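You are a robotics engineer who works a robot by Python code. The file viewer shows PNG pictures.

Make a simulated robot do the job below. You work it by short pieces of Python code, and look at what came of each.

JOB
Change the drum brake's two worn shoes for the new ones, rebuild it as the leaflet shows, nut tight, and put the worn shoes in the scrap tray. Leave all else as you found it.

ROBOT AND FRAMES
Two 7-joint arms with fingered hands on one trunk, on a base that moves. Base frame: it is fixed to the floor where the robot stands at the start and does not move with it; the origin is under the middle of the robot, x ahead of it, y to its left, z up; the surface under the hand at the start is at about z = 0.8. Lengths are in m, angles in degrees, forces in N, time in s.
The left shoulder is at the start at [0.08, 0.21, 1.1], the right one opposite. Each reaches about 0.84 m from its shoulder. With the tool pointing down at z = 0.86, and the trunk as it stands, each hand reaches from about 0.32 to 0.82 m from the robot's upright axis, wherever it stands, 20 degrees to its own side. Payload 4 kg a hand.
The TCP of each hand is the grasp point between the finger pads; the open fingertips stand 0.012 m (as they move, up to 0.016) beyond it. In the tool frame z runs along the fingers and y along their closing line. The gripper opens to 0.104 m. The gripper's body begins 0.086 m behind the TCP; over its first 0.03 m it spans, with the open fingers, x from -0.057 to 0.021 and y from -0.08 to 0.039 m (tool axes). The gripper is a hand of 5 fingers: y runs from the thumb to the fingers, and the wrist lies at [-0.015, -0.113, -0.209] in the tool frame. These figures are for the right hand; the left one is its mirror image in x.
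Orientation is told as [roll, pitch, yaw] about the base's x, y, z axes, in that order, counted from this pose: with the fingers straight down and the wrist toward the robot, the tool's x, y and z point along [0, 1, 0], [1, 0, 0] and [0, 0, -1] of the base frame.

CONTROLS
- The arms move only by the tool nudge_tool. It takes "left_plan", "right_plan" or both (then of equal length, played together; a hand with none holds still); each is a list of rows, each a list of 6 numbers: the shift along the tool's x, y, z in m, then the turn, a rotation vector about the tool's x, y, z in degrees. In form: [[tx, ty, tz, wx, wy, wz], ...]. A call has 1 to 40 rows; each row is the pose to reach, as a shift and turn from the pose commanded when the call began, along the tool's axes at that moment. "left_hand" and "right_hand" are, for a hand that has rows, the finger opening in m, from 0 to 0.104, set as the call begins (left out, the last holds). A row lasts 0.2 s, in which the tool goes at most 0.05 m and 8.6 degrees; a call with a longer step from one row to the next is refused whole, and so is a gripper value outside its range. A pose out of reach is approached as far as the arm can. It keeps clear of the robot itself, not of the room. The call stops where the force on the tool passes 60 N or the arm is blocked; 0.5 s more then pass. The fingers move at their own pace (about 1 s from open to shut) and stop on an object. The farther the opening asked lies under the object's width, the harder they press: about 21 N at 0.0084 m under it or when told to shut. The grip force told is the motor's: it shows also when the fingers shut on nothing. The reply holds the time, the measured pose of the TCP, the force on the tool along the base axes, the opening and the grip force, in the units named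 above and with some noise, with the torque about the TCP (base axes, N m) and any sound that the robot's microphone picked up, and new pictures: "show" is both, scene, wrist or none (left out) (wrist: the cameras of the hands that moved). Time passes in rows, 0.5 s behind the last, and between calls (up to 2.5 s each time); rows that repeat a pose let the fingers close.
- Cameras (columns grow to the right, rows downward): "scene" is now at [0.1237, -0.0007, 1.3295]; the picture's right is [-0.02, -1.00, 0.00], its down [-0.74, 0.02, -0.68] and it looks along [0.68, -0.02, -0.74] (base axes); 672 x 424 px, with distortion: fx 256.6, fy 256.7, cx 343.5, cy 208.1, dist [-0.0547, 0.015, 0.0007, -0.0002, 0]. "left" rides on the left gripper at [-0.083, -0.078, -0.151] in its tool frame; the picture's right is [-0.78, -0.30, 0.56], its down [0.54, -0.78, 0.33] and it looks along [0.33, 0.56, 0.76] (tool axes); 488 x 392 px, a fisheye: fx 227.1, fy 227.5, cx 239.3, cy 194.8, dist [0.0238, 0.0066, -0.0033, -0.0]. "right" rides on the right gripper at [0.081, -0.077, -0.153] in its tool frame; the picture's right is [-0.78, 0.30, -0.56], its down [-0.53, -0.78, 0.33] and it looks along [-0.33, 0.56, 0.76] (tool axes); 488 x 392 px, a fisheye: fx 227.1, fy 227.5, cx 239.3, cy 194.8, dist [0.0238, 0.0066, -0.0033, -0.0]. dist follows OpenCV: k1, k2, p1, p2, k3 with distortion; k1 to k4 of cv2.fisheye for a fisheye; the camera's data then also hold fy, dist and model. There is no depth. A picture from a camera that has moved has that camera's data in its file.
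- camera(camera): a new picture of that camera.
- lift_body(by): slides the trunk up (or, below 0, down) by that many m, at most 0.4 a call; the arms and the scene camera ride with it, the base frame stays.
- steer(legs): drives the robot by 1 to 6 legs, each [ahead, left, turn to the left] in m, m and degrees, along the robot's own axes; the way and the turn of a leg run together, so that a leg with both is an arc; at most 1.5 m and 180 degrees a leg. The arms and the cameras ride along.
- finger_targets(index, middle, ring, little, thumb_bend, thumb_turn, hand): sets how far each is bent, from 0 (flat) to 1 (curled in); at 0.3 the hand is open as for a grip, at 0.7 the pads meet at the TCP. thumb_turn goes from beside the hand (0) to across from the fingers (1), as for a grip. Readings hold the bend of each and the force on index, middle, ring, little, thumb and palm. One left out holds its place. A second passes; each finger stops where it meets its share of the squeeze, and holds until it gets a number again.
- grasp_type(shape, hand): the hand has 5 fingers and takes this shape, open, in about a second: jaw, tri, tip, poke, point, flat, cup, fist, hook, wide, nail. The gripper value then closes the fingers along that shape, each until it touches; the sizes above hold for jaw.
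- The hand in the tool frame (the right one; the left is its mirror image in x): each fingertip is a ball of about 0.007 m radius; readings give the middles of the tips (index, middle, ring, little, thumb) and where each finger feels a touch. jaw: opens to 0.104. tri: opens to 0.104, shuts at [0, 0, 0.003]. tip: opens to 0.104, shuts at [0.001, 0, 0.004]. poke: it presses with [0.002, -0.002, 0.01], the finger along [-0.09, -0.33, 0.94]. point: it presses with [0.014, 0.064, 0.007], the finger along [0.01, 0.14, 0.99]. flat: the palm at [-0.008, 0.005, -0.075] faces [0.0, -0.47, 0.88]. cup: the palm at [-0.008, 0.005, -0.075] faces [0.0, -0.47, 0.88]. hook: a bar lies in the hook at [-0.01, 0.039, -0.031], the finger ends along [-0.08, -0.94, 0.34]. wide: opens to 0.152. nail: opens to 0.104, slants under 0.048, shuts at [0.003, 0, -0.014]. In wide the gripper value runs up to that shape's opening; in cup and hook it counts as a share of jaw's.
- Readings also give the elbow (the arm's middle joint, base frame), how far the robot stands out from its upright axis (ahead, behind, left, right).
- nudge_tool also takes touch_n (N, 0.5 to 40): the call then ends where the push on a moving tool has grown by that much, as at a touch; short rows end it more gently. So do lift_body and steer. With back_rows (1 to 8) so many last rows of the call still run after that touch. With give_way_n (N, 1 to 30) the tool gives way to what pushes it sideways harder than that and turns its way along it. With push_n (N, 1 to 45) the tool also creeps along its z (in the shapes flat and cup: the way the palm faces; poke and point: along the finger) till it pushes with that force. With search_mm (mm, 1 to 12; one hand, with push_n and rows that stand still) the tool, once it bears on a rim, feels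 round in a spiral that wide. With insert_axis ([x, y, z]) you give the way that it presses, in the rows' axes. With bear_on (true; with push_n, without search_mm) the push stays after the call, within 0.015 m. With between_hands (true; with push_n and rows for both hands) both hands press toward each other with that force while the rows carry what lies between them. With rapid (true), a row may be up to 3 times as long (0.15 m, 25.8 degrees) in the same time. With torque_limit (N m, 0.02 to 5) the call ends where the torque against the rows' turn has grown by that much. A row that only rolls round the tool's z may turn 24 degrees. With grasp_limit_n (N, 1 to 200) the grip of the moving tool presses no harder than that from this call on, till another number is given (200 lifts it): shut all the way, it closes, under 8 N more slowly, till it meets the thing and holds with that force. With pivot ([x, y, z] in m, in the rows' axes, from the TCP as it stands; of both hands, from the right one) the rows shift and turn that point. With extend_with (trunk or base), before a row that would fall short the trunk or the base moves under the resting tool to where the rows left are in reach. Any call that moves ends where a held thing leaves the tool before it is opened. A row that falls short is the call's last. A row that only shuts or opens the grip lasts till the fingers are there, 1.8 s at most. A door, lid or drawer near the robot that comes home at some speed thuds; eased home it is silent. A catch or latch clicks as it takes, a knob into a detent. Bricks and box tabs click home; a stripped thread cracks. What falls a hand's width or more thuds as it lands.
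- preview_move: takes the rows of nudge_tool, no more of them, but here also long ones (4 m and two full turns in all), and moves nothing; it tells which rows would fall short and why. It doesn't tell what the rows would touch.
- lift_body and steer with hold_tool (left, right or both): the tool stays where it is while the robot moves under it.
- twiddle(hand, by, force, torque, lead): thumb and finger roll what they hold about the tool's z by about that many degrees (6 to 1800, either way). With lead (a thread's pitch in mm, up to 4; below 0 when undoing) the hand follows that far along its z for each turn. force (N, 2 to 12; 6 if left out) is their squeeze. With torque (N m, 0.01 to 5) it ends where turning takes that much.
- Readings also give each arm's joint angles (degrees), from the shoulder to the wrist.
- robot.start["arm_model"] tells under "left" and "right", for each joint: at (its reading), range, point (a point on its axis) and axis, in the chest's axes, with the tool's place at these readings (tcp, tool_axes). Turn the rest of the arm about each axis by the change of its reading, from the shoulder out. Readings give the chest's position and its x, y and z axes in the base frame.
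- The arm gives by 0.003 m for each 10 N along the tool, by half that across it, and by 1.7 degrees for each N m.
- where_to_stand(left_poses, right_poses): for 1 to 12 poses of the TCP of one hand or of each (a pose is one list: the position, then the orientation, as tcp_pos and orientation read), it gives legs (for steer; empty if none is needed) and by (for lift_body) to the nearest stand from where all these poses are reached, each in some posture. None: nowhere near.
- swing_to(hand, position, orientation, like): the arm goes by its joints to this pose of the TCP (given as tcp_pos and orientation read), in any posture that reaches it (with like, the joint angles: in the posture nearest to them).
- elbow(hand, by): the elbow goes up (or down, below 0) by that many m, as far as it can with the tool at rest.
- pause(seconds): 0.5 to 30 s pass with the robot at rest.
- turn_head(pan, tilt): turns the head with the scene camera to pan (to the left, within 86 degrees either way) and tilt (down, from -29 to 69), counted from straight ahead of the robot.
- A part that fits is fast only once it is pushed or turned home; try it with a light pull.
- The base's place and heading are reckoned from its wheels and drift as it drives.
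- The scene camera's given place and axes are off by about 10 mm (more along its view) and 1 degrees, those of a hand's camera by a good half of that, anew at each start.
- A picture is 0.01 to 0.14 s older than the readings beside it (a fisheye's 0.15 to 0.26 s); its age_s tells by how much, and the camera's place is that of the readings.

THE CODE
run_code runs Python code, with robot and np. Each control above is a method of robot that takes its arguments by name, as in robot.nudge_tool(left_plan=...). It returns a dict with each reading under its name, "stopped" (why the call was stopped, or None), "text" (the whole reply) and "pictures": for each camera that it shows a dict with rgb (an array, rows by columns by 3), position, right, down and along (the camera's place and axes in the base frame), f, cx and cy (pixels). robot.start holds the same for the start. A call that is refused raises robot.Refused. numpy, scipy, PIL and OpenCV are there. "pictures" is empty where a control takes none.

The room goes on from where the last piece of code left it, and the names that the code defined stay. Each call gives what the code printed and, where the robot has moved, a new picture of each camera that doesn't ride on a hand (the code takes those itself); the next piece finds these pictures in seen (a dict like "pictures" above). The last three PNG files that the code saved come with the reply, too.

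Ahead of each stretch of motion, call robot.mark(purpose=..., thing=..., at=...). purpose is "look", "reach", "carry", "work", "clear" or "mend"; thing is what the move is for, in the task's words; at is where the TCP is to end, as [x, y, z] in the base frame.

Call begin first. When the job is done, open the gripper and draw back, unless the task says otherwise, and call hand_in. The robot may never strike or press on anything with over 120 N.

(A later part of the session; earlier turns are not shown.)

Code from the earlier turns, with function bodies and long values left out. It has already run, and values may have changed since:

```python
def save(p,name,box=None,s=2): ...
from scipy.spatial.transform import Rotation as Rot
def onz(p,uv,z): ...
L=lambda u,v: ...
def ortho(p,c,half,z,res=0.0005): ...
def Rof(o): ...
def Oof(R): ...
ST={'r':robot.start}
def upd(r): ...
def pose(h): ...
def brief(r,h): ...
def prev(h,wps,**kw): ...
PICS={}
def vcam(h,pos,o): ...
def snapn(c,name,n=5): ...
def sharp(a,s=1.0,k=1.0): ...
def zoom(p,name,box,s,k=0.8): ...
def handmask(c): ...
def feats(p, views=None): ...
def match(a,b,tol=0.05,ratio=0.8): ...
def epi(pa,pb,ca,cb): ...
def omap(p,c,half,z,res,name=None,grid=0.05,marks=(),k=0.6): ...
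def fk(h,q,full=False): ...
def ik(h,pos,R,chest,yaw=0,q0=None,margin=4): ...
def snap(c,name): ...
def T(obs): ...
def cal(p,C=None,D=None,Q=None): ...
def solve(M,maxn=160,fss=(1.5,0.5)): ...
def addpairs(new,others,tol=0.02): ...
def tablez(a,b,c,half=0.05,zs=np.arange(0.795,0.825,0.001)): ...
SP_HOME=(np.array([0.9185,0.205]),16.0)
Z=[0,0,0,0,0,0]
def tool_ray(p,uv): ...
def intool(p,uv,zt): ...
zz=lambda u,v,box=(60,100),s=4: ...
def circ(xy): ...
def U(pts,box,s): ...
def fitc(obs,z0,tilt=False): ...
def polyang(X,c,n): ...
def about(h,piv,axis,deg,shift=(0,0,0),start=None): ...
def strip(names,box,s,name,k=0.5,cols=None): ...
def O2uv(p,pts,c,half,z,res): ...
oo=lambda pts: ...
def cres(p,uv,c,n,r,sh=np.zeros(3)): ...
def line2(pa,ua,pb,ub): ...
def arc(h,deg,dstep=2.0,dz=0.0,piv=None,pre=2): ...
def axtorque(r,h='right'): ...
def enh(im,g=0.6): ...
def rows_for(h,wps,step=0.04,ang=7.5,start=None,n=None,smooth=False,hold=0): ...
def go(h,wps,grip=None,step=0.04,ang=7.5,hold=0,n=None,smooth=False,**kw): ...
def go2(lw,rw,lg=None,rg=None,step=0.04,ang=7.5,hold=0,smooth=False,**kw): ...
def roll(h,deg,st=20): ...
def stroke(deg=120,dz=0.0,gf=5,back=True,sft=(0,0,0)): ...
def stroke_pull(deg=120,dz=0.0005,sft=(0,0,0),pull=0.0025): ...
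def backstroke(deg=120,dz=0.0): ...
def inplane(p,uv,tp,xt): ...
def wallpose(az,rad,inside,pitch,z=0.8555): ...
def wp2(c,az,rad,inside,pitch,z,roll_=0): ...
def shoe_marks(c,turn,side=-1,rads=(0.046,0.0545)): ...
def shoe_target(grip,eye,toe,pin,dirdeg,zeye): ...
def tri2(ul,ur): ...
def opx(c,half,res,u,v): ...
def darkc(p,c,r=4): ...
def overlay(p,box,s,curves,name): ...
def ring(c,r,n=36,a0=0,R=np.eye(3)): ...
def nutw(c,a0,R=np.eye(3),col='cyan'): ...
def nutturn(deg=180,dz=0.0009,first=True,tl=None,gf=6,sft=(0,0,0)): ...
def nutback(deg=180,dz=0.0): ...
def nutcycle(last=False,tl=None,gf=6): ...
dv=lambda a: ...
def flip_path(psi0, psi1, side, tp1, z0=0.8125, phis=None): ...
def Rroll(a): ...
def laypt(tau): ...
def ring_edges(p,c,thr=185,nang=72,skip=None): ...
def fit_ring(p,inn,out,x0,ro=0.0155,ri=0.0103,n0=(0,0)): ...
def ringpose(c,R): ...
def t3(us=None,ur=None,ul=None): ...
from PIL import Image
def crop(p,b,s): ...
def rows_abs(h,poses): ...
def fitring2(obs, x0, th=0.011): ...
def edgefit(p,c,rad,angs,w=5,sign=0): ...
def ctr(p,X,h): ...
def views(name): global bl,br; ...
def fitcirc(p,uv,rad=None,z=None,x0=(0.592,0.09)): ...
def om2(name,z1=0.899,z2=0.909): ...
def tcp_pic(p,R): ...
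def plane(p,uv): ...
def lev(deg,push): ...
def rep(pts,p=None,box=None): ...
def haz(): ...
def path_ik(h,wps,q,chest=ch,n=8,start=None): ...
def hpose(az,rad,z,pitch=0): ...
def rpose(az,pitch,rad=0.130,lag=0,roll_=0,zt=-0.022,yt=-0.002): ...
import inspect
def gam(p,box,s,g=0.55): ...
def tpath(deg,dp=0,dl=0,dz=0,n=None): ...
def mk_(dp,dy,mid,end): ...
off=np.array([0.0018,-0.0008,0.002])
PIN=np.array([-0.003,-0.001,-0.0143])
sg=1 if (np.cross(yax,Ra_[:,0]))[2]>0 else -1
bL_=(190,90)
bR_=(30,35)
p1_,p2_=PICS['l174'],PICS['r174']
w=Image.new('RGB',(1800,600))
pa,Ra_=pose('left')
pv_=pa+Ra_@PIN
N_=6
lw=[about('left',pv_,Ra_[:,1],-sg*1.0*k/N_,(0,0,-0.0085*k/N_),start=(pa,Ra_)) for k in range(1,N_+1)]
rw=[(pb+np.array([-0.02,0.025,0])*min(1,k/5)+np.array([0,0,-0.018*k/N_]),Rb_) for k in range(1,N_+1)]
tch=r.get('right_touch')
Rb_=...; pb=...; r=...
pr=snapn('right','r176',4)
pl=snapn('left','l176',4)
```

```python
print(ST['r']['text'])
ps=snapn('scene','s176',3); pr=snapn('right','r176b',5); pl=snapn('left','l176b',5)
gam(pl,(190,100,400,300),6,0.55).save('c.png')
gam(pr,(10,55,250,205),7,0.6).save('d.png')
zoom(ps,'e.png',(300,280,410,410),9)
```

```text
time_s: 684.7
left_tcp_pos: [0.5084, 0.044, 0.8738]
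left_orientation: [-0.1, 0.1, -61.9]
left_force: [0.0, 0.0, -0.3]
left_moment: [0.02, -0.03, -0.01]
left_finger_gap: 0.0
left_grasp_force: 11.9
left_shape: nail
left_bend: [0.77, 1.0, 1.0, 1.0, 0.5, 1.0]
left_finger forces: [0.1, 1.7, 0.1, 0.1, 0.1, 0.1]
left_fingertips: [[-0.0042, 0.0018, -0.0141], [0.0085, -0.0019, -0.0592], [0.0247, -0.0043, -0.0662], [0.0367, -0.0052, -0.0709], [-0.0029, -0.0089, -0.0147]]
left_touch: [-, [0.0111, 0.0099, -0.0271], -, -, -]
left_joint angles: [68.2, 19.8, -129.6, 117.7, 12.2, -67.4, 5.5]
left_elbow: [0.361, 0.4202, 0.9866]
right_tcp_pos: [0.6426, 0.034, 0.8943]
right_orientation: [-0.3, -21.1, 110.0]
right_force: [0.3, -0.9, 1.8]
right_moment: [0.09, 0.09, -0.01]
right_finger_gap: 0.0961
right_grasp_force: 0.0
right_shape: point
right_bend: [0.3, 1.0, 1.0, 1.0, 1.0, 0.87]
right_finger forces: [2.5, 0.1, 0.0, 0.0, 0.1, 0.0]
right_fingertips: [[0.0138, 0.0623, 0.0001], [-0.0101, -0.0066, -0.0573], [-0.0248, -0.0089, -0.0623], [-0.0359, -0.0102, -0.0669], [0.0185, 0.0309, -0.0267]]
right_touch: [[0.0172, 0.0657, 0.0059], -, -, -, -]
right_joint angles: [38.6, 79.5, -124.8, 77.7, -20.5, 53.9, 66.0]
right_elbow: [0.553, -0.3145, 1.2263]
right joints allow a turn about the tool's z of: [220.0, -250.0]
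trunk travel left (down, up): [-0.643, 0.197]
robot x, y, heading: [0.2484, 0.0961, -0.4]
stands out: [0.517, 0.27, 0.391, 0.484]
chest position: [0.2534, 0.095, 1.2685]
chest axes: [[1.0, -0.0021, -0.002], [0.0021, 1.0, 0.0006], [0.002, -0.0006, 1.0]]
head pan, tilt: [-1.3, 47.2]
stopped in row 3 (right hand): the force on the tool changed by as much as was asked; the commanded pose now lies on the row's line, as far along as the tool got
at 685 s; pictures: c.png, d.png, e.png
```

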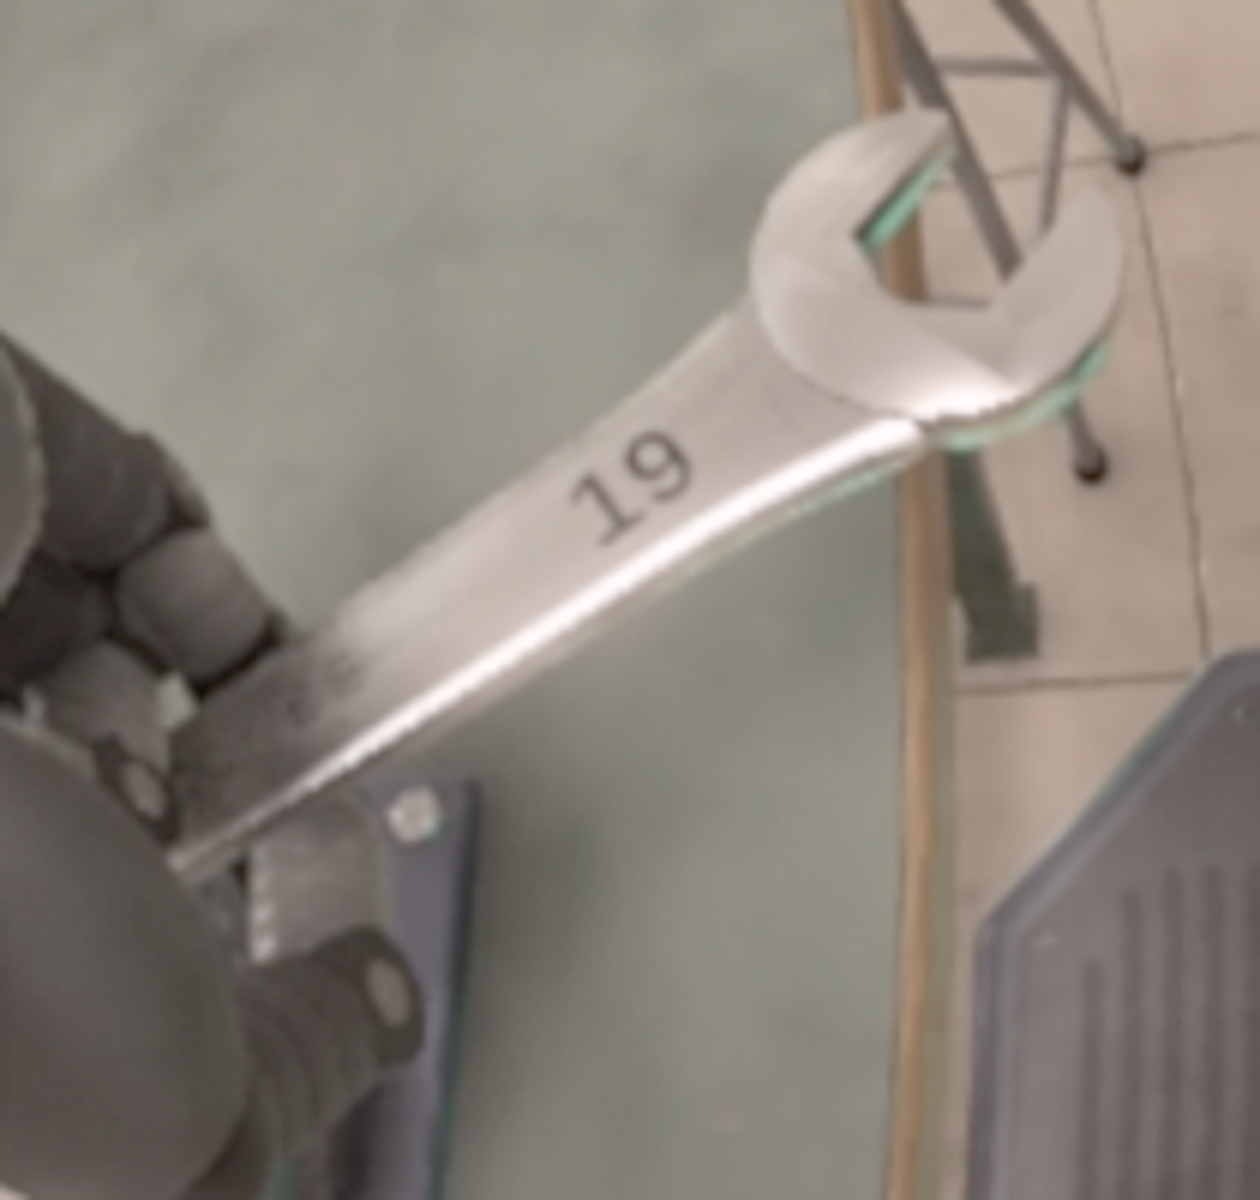

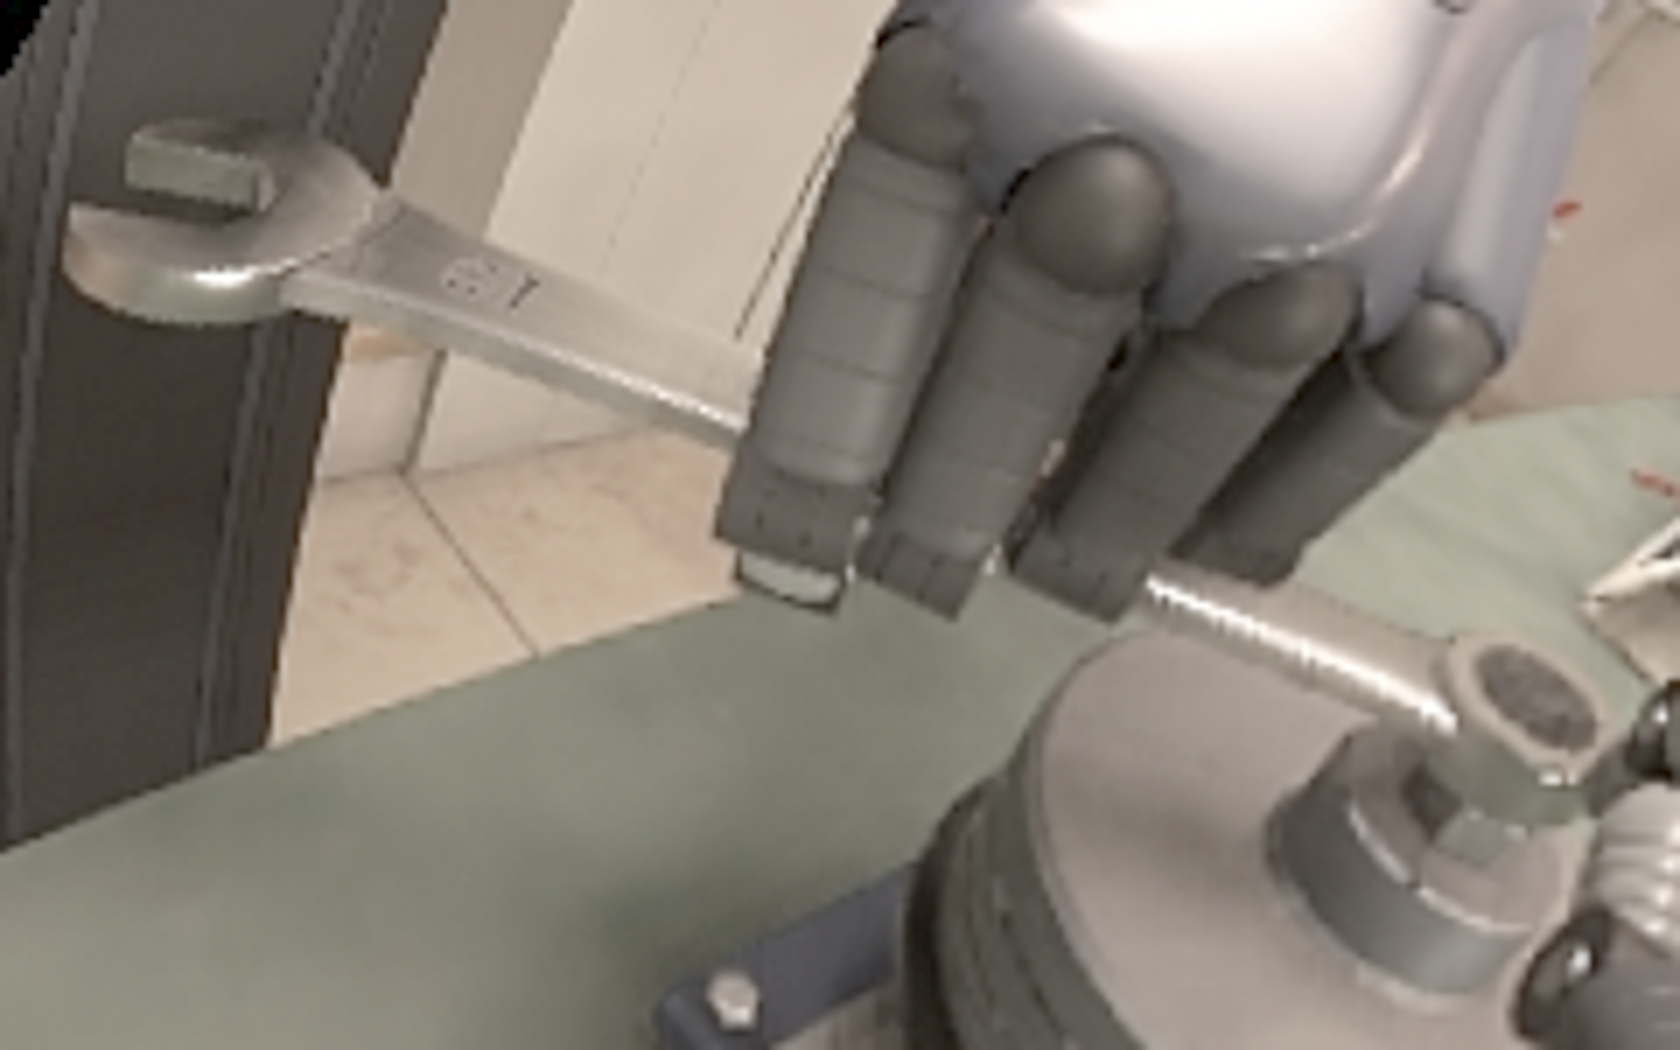

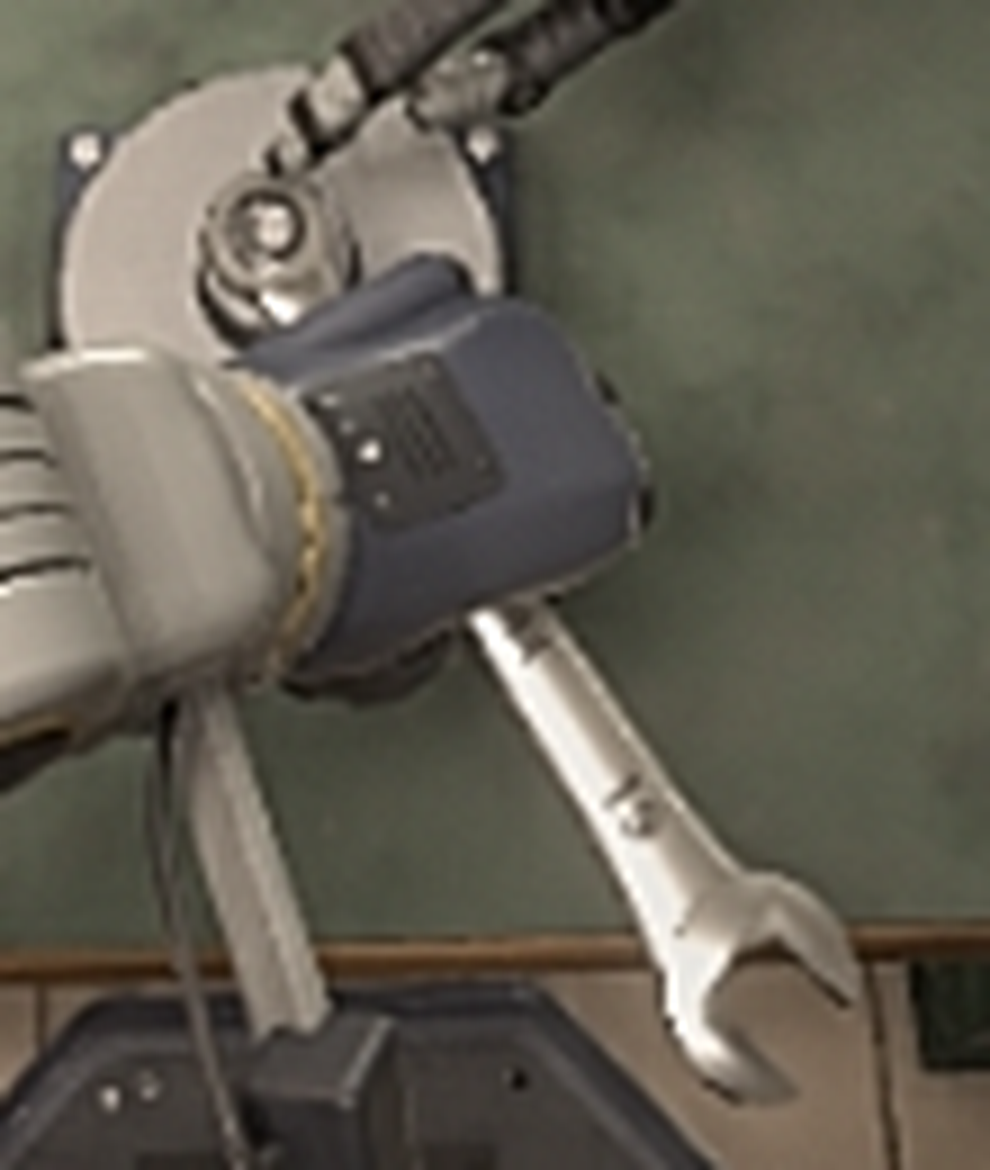

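```python
pa,Ra_=pose('left'); pb,Rb_=pose('right')
N_=7
lw=[(pa+np.array([0,0,0.012*max(0,k-2)/5]),Ra_) for k in range(1,N_+1)]
rw=[(pb+np.array([0.018,-0.02,0.008])*min(1,k/4),Rb_) for k in range(1,N_+1)]
lr,rr_=rows_abs('left',lw),rows_abs('right',rw); lr+=[lr[-1]]*2; rr_+=[rr_[-1]]*2
robot.mark(purpose='carry',thing='spanner',at=[float(v) for v in lw[-1][0]])
r=upd(robot.nudge_tool(left_plan=lr,right_plan=rr_)); brief(r,'left'); brief(r,'right'); print(r.get('left_touch'),[l for l in r['text'].split('\n') if 'mean' in l])
pr=snapn('right','r177',4); pl=snapn('left','l177',4)
gam(pl,(190,100,400,300),6,0.55).save('c.png')
gam(pr,(10,45,250,195),7,0.6).save('d.png')
```

```text
left t 686.7 stop: None | p [0.5101, 0.0438, 0.8842] o [-0.1, 0.1, -61.9] F [0.2, 0.4, -2.3] M [-0.01, -0.04, 0.03] gap 0.0 gf 12.1 ff [0.0, 1.1, 0.0, 0.0, 0.0, 0.0]
    left joints allow a turn about the tool's z of: [220.0, -120.0] / right joints allow a turn about the tool's z of: [250.0, -250.0]
right t 686.7 stop: None | p [0.6595, 0.0152, 0.9022] o [0.0, -20.3, 109.8] F [0.0, 0.5, 0.2] M [-0.02, 0.01, -0.02] gap 0.0 gf 0.1 ff [0.0, 0.1, 0.0, 0.0, 0.0, 0.0]
    left joints allow a turn about the tool's z of: [220.0, -120.0] / right joints allow a turn about the tool's z of: [250.0, -250.0]
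[None, [0.0092, 0.0103, -0.028], None, None, None] ['left_mean force: [0.15, 0.07, -1.57]', 'right_mean force: [0.37, 0.14, 0.25]']
at 687 s; pictures: scene, c.png, d.png
```

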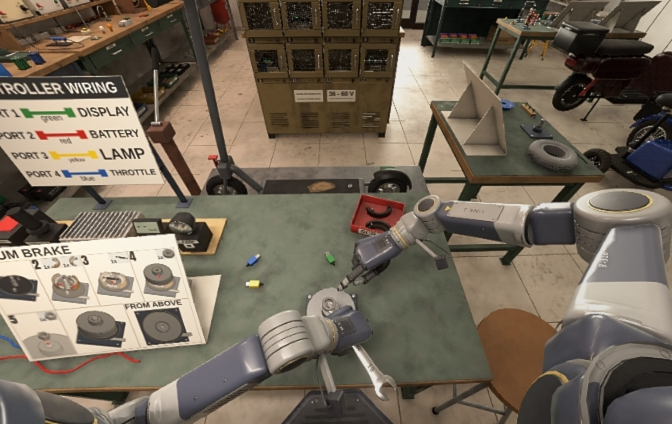

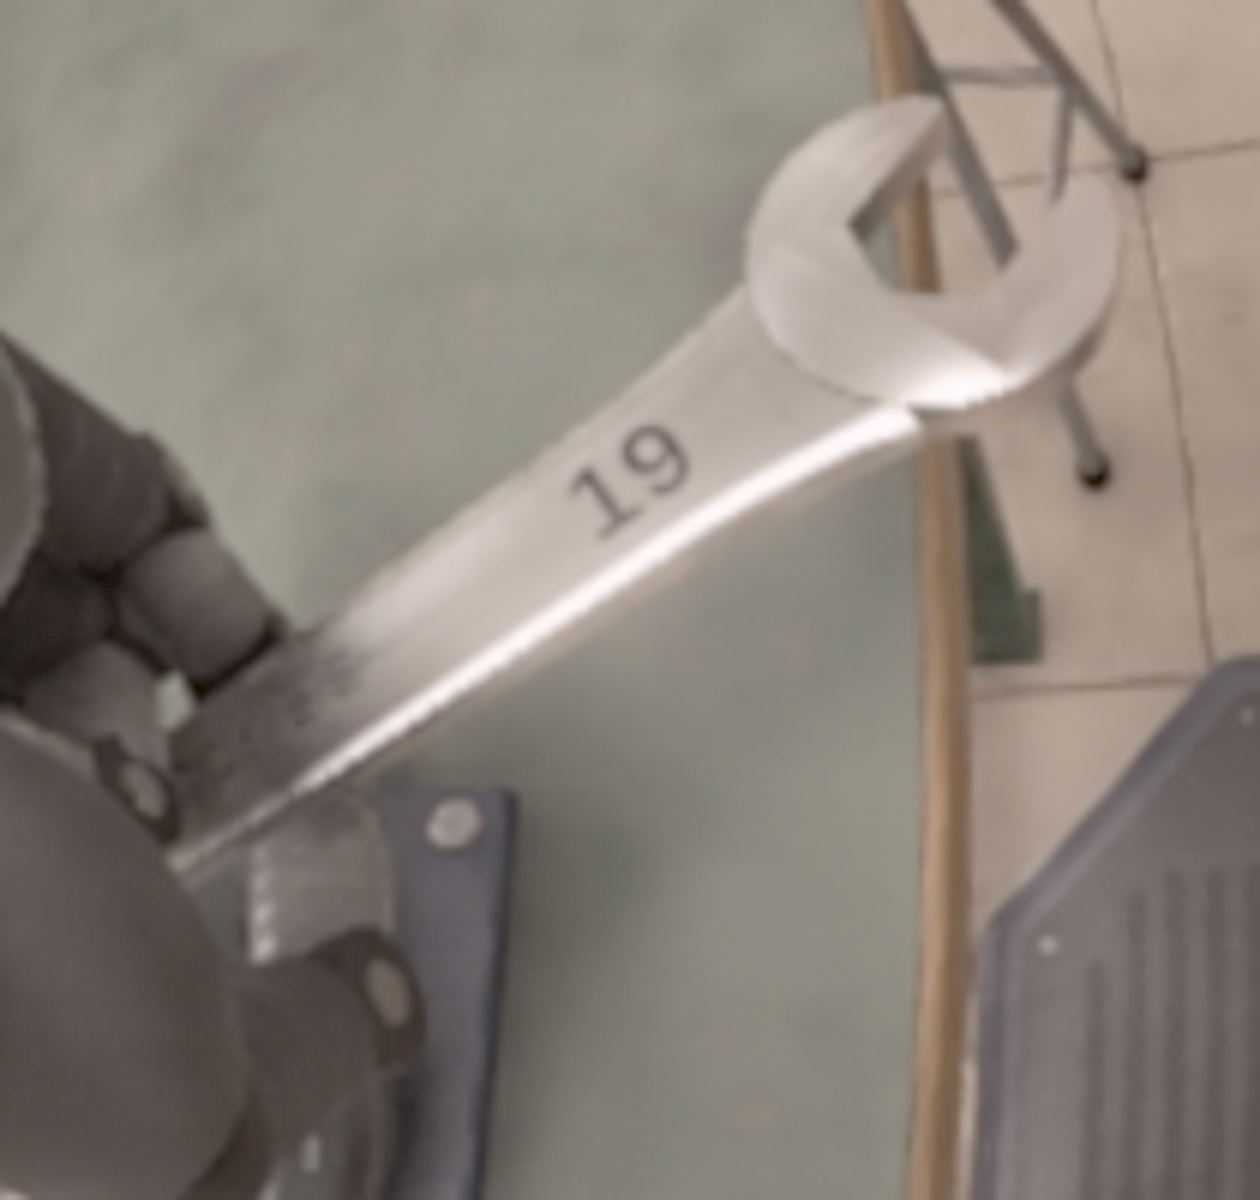

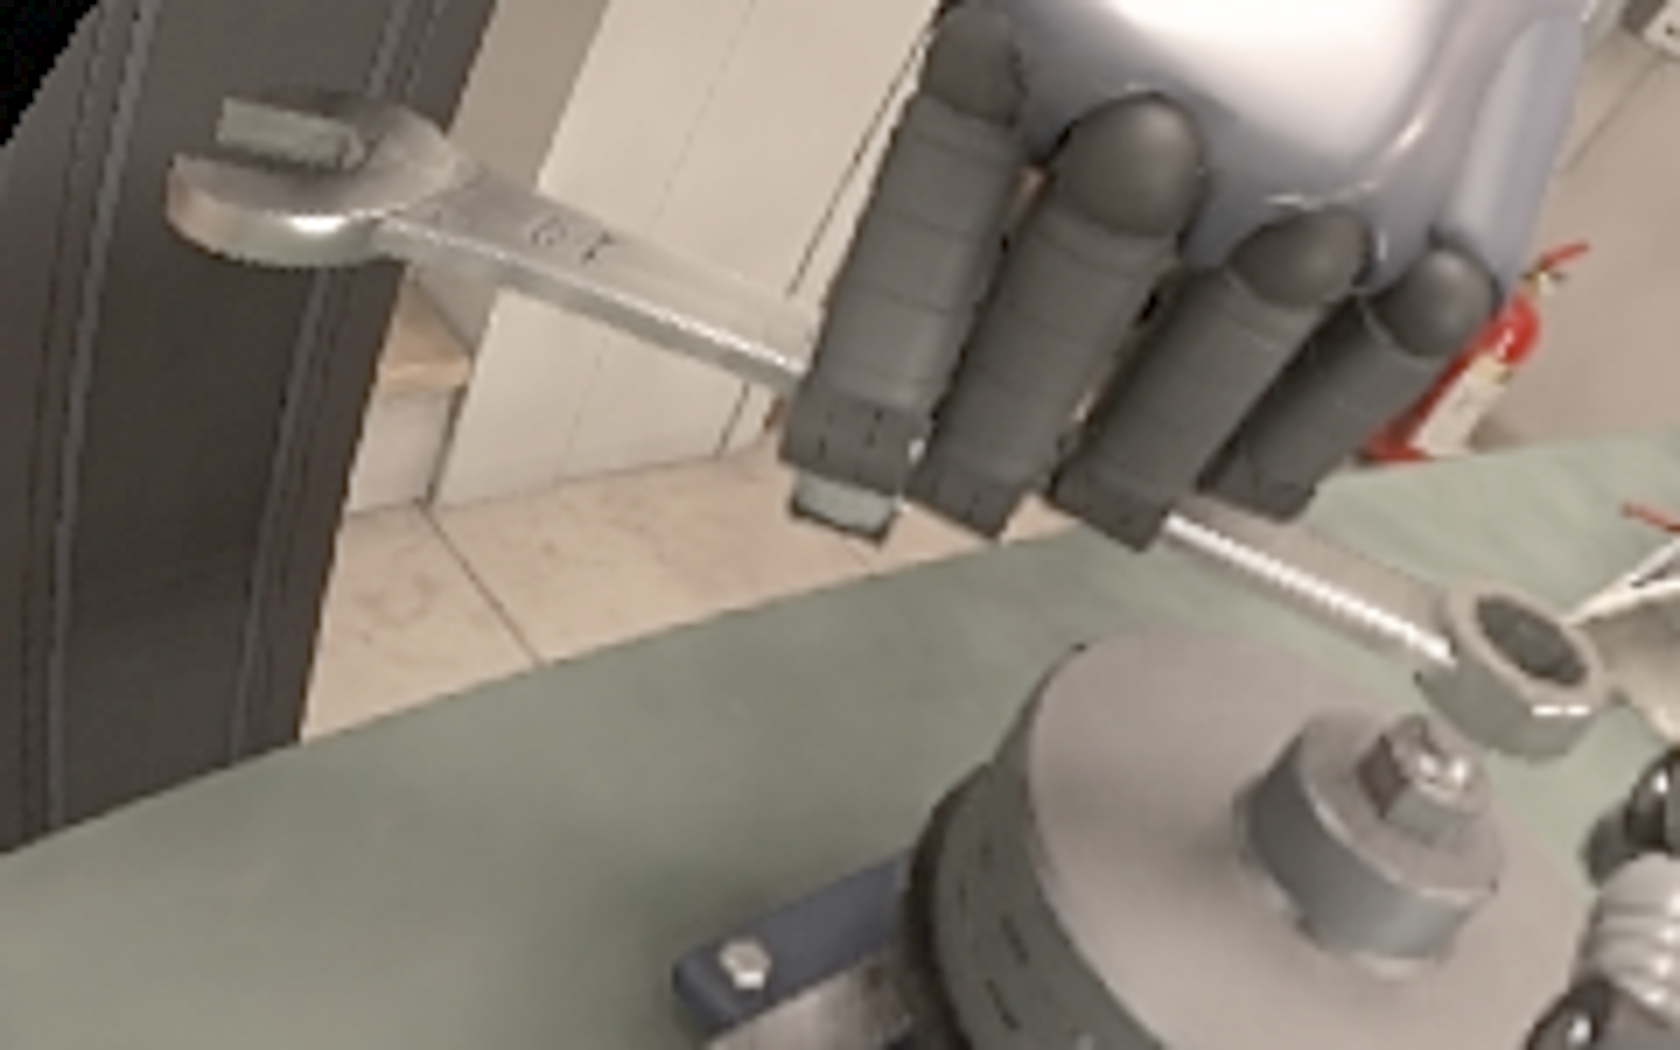

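```python
bL_=(190,100); bR_=(10,45)
X19=T([(pl,U((632,478),bL_,6)),(pr,U((572,238),bR_,7))]); Xf=T([(pl,U((1092,172),bL_,6)),(pr,U((225,100),bR_,7))]); Xn=T([(pl,U((940,100),bL_,6)),(pr,U((172,158),bR_,7))])
print(X19,Xf,Xn,sep='\n')
# ring: ray from the right camera, at 0.155 m from the lettering
q=cal(pr); 
best=None
for z_ in np.arange(0.91,0.94,0.0002):
    X_=np.ravel(onz(q,U((1533,638),bR_,7),z_)); 
    dirv=X_[:2]-X19[0][:2]; tipm=(Xf[0]+Xn[0])/2
    if abs(z_*1000-round(z_*1000))<0.01 and round(z_*1000)%2==0: print(round(z_,4),X_,np.linalg.norm(X_-X19[0]).round(4),np.degrees(np.arctan2(-dirv[1],-dirv[0])).round(1))
ps=snapn('scene','s177',4); zoom(ps,'e.png',(300,280,410,410),9)
print(SP_HOME)
pa,Ra_=pose('left'); print(pa,Oof(Ra_))
```

```text
(array([0.4609, 0.01  , 0.9055]), [array([ 0.6, -0.8]), array([0.6, 0.3])])
(array([ 0.4062, -0.0225,  0.8999]), [array([ 0.3, -0.7]), array([0.4, 0.4])])
(array([ 0.4225, -0.0368,  0.9   ]), [array([ 0.3, -0.8]), array([0.4, 0.4])])
0.91 [0.5859 0.1263 0.91  ] 0.1708 -137.0
0.912 [0.5867 0.1215 0.912 ] 0.1682 -138.4
0.914 [0.5875 0.1166 0.914 ] 0.1658 -139.9
0.916 [0.5884 0.1118 0.916 ] 0.1635 -141.4
0.918 [0.5892 0.107  0.918 ] 0.1613 -142.9
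0.92 [0.59   0.1022 0.92  ] 0.1593 -144.5
0.922 [0.5908 0.0973 0.922 ] 0.1574 -146.1
0.924 [0.5917 0.0925 0.924 ] 0.1557 -147.7
0.926 [0.5925 0.0877 0.926 ] 0.1542 -149.4
0.928 [0.5933 0.0828 0.928 ] 0.1528 -151.2
0.93 [0.5942 0.078  0.93  ] 0.1516 -153.0
0.932 [0.595  0.0732 0.932 ] 0.1506 -154.8
0.934 [0.5958 0.0684 0.934 ] 0.1497 -156.6
0.936 [0.5967 0.0635 0.936 ] 0.1491 -158.5
0.938 [0.5975 0.0587 0.938 ] 0.1486 -160.4
(array([0.9185, 0.205 ]), 16.0)
[0.5101 0.0438 0.8842] [ -0.1   0.1 -61.9]
at 687 s; pictures: e.png
```

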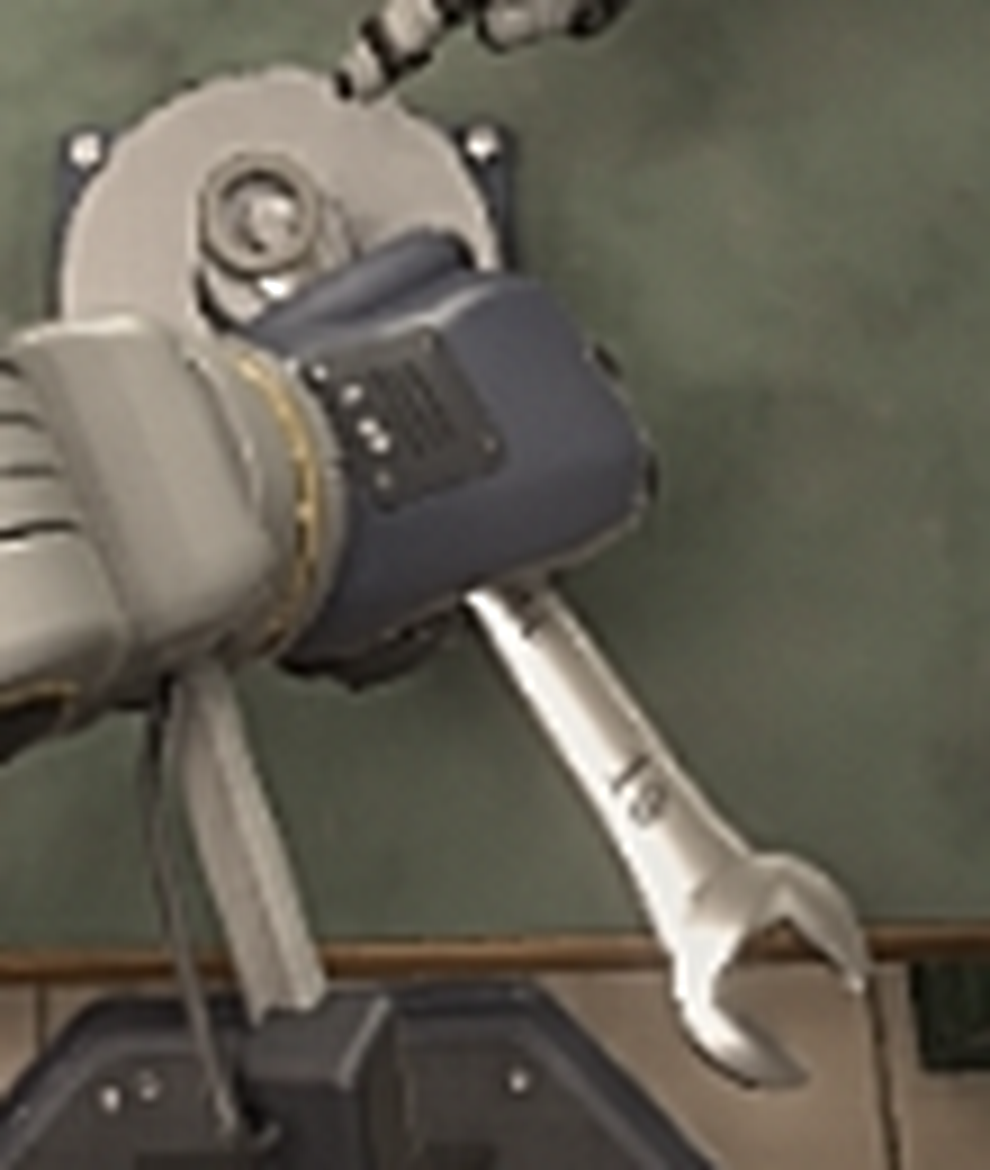

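```python
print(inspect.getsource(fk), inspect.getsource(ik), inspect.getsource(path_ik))
pa,Ra_=pose('left')
Cr=np.array([0.5915,0.0925,0.9185])+off
CR_T=Ra_.T@(Cr-pa); print('ring in tool',CR_T)
YAWH=-61.9+(-74.5+147.7); RH=Rof((0,0,YAWH)); 
PH=np.r_[np.array([0.888,0.313])+off[:2]-(RH@CR_T)[:2],0.7935]; print(PH,YAWH)
```

```text
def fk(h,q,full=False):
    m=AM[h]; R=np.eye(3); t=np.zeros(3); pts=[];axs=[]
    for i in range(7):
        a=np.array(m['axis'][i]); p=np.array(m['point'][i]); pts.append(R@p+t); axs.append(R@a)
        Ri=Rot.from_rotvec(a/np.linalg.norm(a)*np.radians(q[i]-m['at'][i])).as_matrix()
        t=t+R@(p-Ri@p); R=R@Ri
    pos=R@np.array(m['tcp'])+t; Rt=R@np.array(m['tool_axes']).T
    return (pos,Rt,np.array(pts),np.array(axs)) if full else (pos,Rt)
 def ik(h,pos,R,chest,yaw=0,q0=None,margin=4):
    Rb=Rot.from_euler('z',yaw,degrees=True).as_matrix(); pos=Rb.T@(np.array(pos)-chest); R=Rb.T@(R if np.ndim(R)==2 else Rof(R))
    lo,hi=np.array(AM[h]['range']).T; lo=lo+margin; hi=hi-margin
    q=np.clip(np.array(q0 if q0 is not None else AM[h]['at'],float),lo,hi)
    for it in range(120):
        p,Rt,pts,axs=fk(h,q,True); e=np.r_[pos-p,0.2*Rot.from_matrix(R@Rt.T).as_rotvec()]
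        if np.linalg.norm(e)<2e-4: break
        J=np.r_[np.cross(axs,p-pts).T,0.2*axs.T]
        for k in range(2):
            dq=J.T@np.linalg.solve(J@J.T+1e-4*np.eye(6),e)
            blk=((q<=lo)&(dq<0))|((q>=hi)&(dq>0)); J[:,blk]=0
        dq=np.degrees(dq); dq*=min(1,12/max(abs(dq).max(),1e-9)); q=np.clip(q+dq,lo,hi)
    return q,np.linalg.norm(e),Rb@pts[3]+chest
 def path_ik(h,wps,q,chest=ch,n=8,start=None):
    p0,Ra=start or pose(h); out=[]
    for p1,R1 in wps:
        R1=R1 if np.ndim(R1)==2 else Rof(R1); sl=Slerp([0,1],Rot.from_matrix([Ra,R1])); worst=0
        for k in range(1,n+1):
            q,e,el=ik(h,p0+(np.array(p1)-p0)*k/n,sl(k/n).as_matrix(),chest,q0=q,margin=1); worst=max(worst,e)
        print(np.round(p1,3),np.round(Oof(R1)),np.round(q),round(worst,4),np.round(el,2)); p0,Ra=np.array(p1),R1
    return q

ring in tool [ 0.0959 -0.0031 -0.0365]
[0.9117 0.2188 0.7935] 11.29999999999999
at 687 s; pictures: none, as the robot has not moved
```

```python
r=ST['r']; chs=np.array(r['chest position']); qL=np.array(r['left_joint angles'],float)
def armpts(q):
    p,Rt,pts,axs=fk('left',q,True); return pts+chs,p+chs
pts_,p_=armpts(qL); print(np.round(pts_,3),p_)
def leafdist(X):
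    # leaflet: slab from (0.54,0.80) to (0.685,1.07), y>=0.405
    a=np.array([0.54,0.80]); b=np.array([0.685,1.07]); v=b-a; t=np.clip(((X[[0,2]]-a)@v)/(v@v),0,1); d=np.linalg.norm(X[[0,2]]-(a+t*v)); return np.hypot(d,max(0,0.405+0.012*t-X[1]))
def clear(q):
    pts,_=armpts(q); E=pts[3]; W=pts[5]; S=pts[1]
    return min(leafdist(E+(W-E)*t) for t in np.linspace(0,1,11)),min(leafdist(S+(E-S)*t) for t in np.linspace(0,1,11))
q=qL.copy(); prev_=pose('left')
for wp_ in [((0.53,0.055,0.92),(0,0,-58)),((0.64,0.13,0.925),(0,0,-35)),((0.78,0.185,0.89),(0,0,-8)),((0.90,0.215,0.835),(0,0,10)),(PH,(0,0,YAWH))]:
    q=path_ik('left',[wp_],q,chest=chs,start=prev_); prev_=(np.array(wp_[0]),Rof(wp_[1])); print('   clearance',np.round(clear(q),3),np.round(armpts(q)[0][5],3))
# whole elbow circle at the end
pts,_=armpts(q); S_,E_,W_=pts[1],pts[3],pts[5]; ax_=(W_-S_)/np.linalg.norm(W_-S_)
for a_ in range(-90,91,20):
    E2=S_+Rot.from_rotvec(ax_*np.radians(a_)).apply(E_-S_); print(a_,np.round(E2,3),round(min(leafdist(E2+(W_-E2)*t) for t in np.linspace(0,1,11)),3))
```

```text
[[0.33  0.304 1.339]
 [0.331 0.304 1.269]
 [0.342 0.33  1.184]
 [0.357 0.409 0.989]
 [0.388 0.328 1.036]
 [0.467 0.15  1.096]
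 [0.487 0.113 1.04 ]] [0.5077 0.0434 0.8867]
[0.53  0.055 0.92 ] [  0.   0. -58.] [  67.   12. -118.  123.   13.  -79.   -1.] 0.0002 [0.34 0.38 0.98]
   clearance [0.258 0.259] [0.483 0.159 1.129]
[0.64  0.13  0.925] [  0.   0. -35.] [ 83. -12. -99. 117.   1. -84. -22.] 0.0001 [0.3  0.25 0.97]
   clearance [0.254 0.33 ] [0.556 0.207 1.134]
[0.78  0.185 0.89 ] [ 0.  0. -8.] [106. -42. -94.  93. -27. -64. -28.] 0.0365 [0.38 0.06 1.09]
   clearance [0.222 0.395] [0.65  0.198 1.088]
[0.9   0.215 0.835] [ 0.  0. 10.] [106. -44. -86.  73. -45. -41.  -5.] 0.1682 [0.36 0.14 1.02]
   clearance [0.266 0.4  ] [0.659 0.148 0.991]
[0.912 0.219 0.794] [ 0.  0. 11.] [106. -39. -86.  67. -46. -35.   3.] 0.1813 [0.35 0.15 1.01]
   clearance [0.262 0.391] [0.65  0.151 0.949]
-90 [0.542 0.095 1.223] 0.262
-70 [0.496 0.065 1.192] 0.262
-50 [0.449 0.054 1.15 ] 0.262
-30 [0.407 0.065 1.103] 0.262
-10 [0.375 0.095 1.057] 0.262
10 [0.357 0.141 1.018] 0.262
30 [0.355 0.198 0.989] 0.252
50 [0.37  0.258 0.975] 0.23
70 [0.399 0.314 0.976] 0.197
90 [0.439 0.36  0.994] 0.164
at 687 s; pictures: none, as the robot has not moved
```

```python
lwp=[((0.512,0.046,0.905),(0,0,-61.9)),((0.545,0.075,0.922),(0,0,-56)),((0.64,0.135,0.925),(0,0,-36)),((0.78,0.19,0.895),(0,0,-9)),((0.885,0.215,0.845),(0,0,8)),((PH[0],PH[1],0.818),(0,0,YAWH))]
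lr=rows_for('left',lwp,step=0.0145,ang=2.6,smooth=True); print(len(lr))
pb,Rb_=pose('right')
rwp=[(pb+[0.02,-0.05,0.02],Rb_),((0.68,-0.14,0.97),(0,-22,80)),((0.64,-0.22,1.0),(0,-22,45))]
rr_=rows_for('right',rwp,step=0.02,ang=5,smooth=True); print(len(rr_)); rr_+=[rr_[-1]]*(len(lr)-len(rr_))
pv=robot.preview_move(left_plan=lr,right_plan=rr_); print(pv['text'][:600])
print(np.round(np.diff(np.array(lr),axis=0)[:, [0,1,2,5]],4)[::3])
```

```text
37
19
every row is in reach
left fingertips at the last pose, as now bent (base frame): [[0.913, 0.215, 0.833], [0.907, 0.227, 0.878], [0.902, 0.242, 0.885], [0.898, 0.254, 0.89], [0.903, 0.214, 0.834]]
right fingertips at the last pose, as now bent (base frame): [[0.672, -0.17, 1.024], [0.627, -0.247, 1.052], [0.635, -0.26, 1.055], [0.642, -0.271, 1.059], [0.64, -0.194, 1.037]]
[[ 0.0009 -0.0004 -0.0072  0.    ]
 [ 0.0131 -0.0031 -0.0052 -1.8086]
 [ 0.0144 -0.0011 -0.0004 -2.5694]
 [ 0.0144 -0.0011 -0.0004 -2.5694]
 [ 0.0144 -0.0011 -0.0004 -2.5694]
 [ 0.0141  0.0016  0.0028 -2.542 ]
 [ 0.0141  0.0016  0.0028 -2.542 ]
 [ 0.0141  0.0016  0.0028 -2.542 ]
 [ 0.0127  0.0033  0.006  -2.0637]
 [ 0.0127  0.0033  0.006  -2.0637]
 [ 0.0127  0.0033  0.006  -2.0637]
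 [ 0.0072  0.0026  0.0077 -0.9373]]
at 687 s; pictures: scene
```

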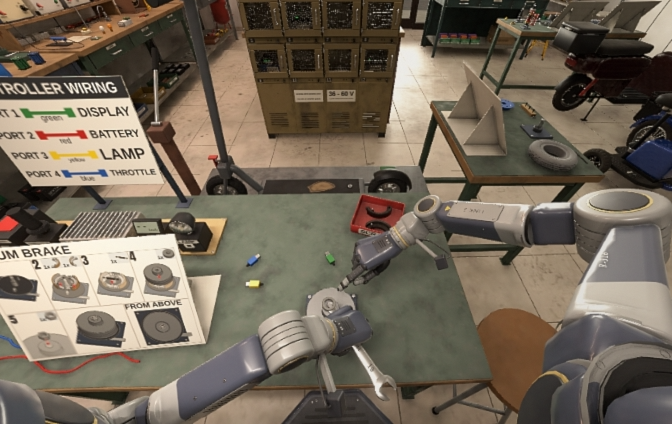

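```python
robot.mark(purpose='carry',thing='spanner',at=[float(v) for v in PH])
r=upd(robot.nudge_tool(left_plan=lr,right_plan=rr_)); brief(r,'left'); brief(r,'right'); print(r.get('left_touch'),r['left_elbow'])
ps=snapn('scene','s178',3); pl=snapn('left','l178',4); pr=snapn('right','r178',3)
save(pl,'c.png',None,2.5); save(pr,'d.png',None,2.5)
```

```text
left t 695.1 stop: None | p [0.9102, 0.2183, 0.8181] o [0.1, 0.1, 11.0] F [0.4, 0.6, -2.5] M [0.04, 0.01, 0.04] gap 0.0 gf 12.2 ff [0.1, 1.0, 0.0, 0.0, 0.0, 0.0]
    left joints allow a turn about the tool's z of: [80.0, -50.0] / right joints allow a turn about the tool's z of: [180.0, -100.0]
right t 695.1 stop: None | p [0.6392, -0.2207, 1.0009] o [-0.3, -22.1, 45.1] F [-0.9, 0.0, -0.3] M [-0.02, 0.0, -0.01] gap 0.0 gf 0.1 ff [0.1, 0.0, 0.0, 0.1, 0.0, 0.0]
    left joints allow a turn about the tool's z of: [80.0, -50.0] / right joints allow a turn about the tool's z of: [180.0, -100.0]
[None, [0.0105, 0.0096, -0.0279], None, None, None] [0.5338, 0.3654, 1.0565]
at 695 s; pictures: scene, c.png, d.png
```

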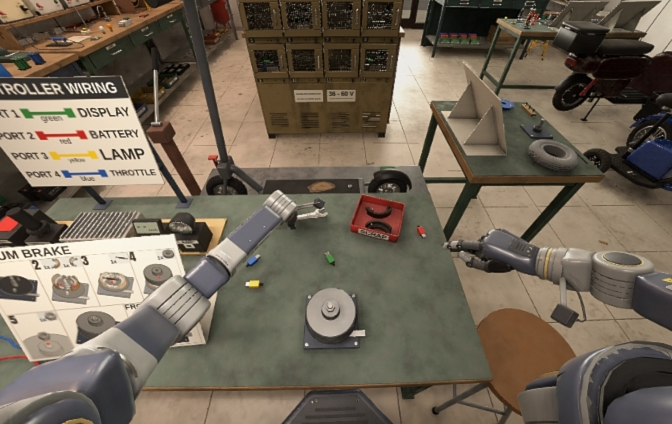

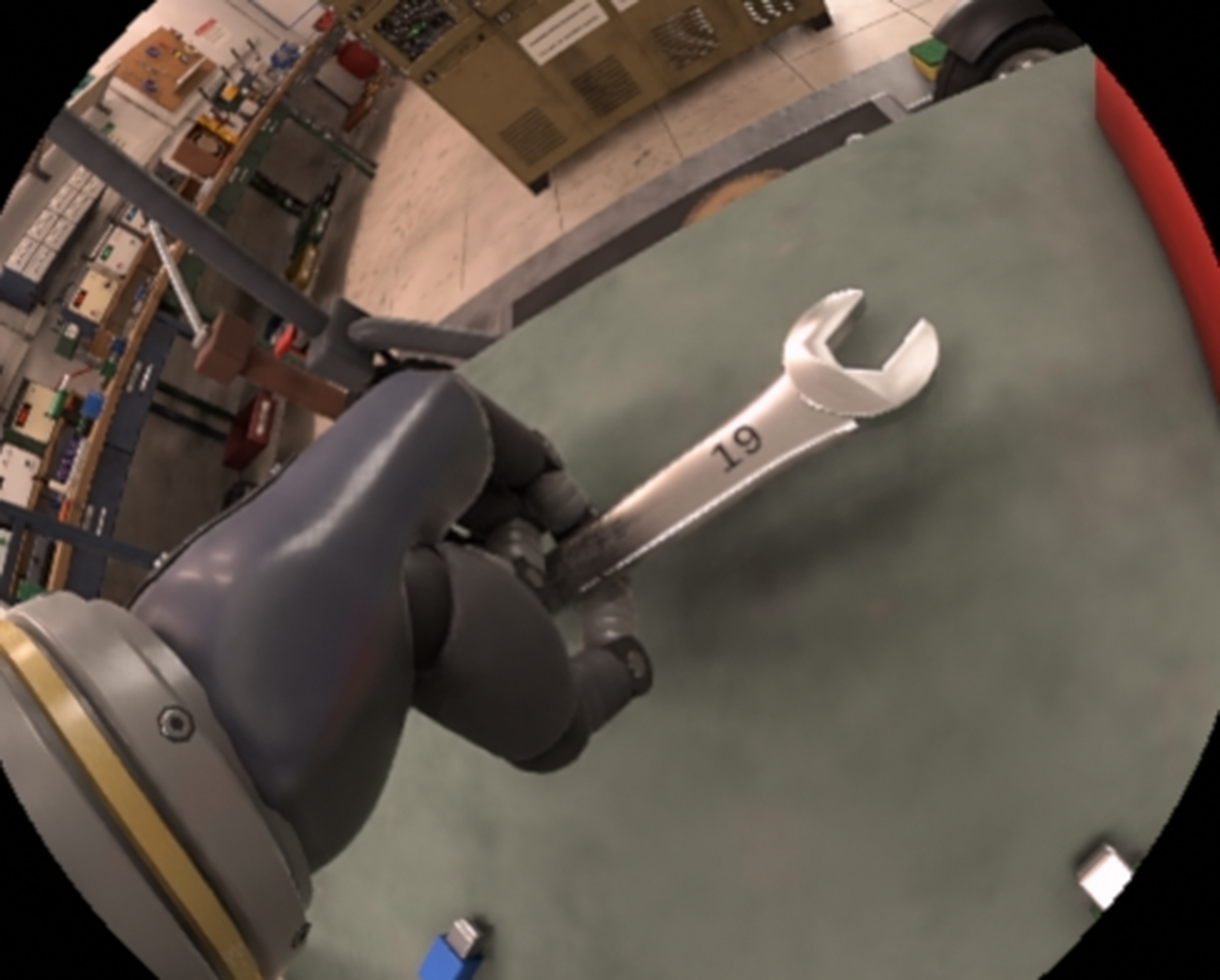

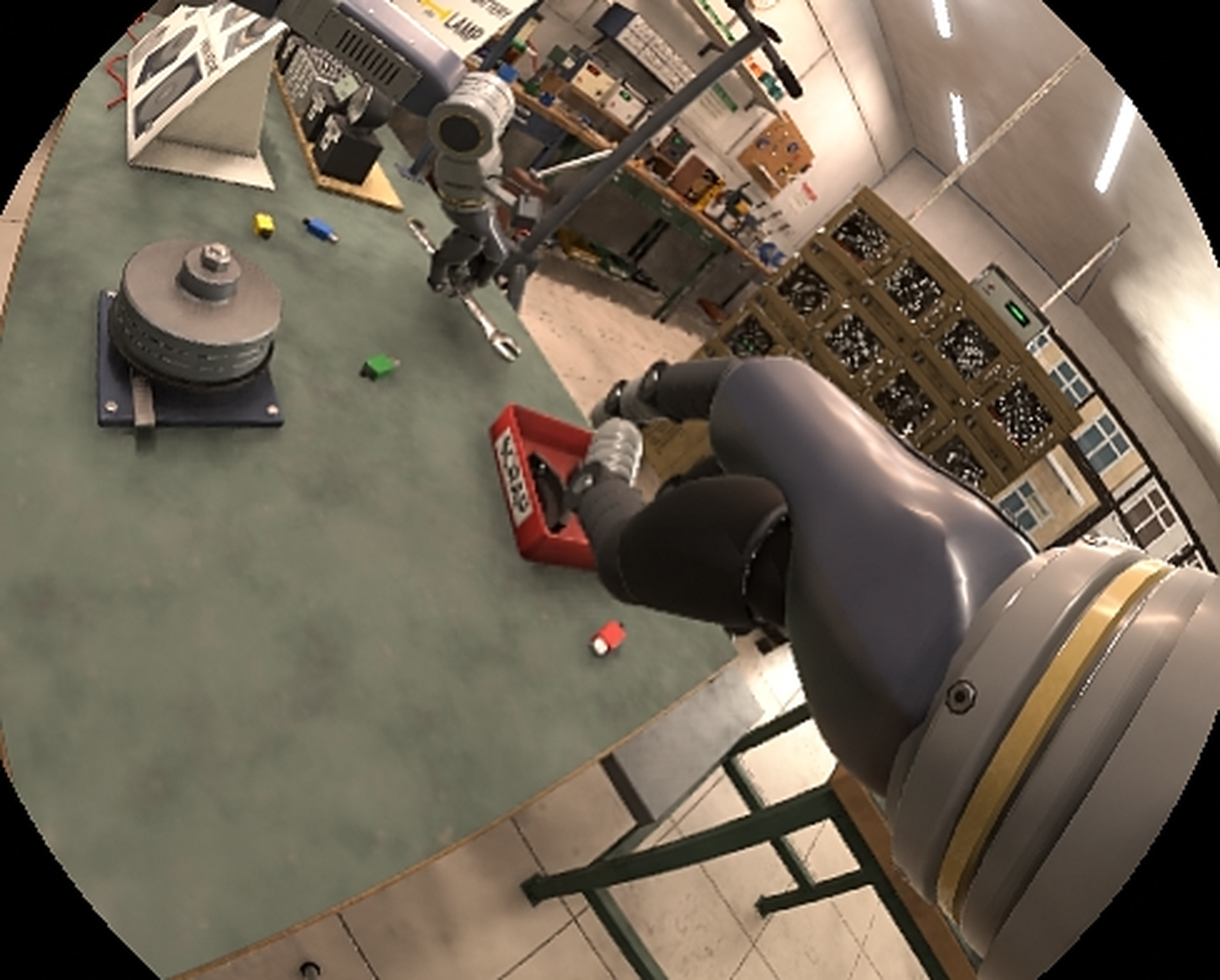

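```python
pa,Ra_=pose('left')
robot.mark(purpose='carry',thing='spanner',at=[float(v) for v in PH])
r=go('left',[(np.r_[pa[:2]+[0.001,0.0005],0.789],Ra_)],step=0.004,touch_n=3); print(r.get('left_touch'))
if r['stopped']:
    robot.mark(purpose='clear',thing='spanner',at=[float(v) for v in PH])
    for g_ in (0.005,0.010):
        r=upd(robot.nudge_tool(left_plan=[Z],left_hand=g_)); brief(r,'left'); print(r.get('left_touch'))
pl=snapn('left','l179',3); pr=snapn('right','r179',3)
zoom(pl,'c.png',(190,100,400,300),5); zoom(pr,'d.png',(140,70,240,170),10)
```

```text
left t 697.5 stop: stopped in row 8 (left hand): the force on the tool changed by as much as was asked; the commanded pose now lies on the row's line, as far along as the tool got | p [0.9109, 0.2192, 0.7923] o [0.1, 0.1, 11.0] F [0.6, 0.1, -0.8] M [0.03, -0.02, 0.0] gap 0.0 gf 12.4 ff [0.1, 1.0, 0.0, 0.1, 0.0, 0.1]
    left joints allow a turn about the tool's z of: [70.0, -40.0] / stopped in row 8 (left hand): the force on the tool changed by as much as was asked; the commanded pose now lies on the row's line, as far along as the tool got
[None, [0.0098, 0.0107, -0.0281], None, None, None]
left t 698.6 stop: None | p [0.9107, 0.2185, 0.7938] o [0.2, 0.0, 11.0] F [-1.6, -1.0, 1.7] M [0.1, -0.02, 0.02] gap 0.0065 gf 0.0 ff [12.9, 8.5, 0.0, 0.0, 0.1, 0.0]
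    left joints allow a turn about the tool's z of: [70.0, -40.0]
[[-0.0034, 0.0176, -0.0151], [0.0104, 0.0176, -0.0229], None, None, None]
left t 699.5 stop: None | p [0.9108, 0.2187, 0.7937] o [0.3, 0.1, 11.1] F [-0.8, -0.8, 2.1] M [0.19, 0.05, 0.01] gap 0.0109 gf 0.1 ff [16.2, 13.4, 0.0, 0.0, 0.0, 0.1]
    left joints allow a turn about the tool's z of: [70.0, -40.0]
[[-0.003, 0.0192, -0.0158], [0.0097, 0.019, -0.0227], None, None, None]
at 699 s; pictures: scene, c.png, d.png
```

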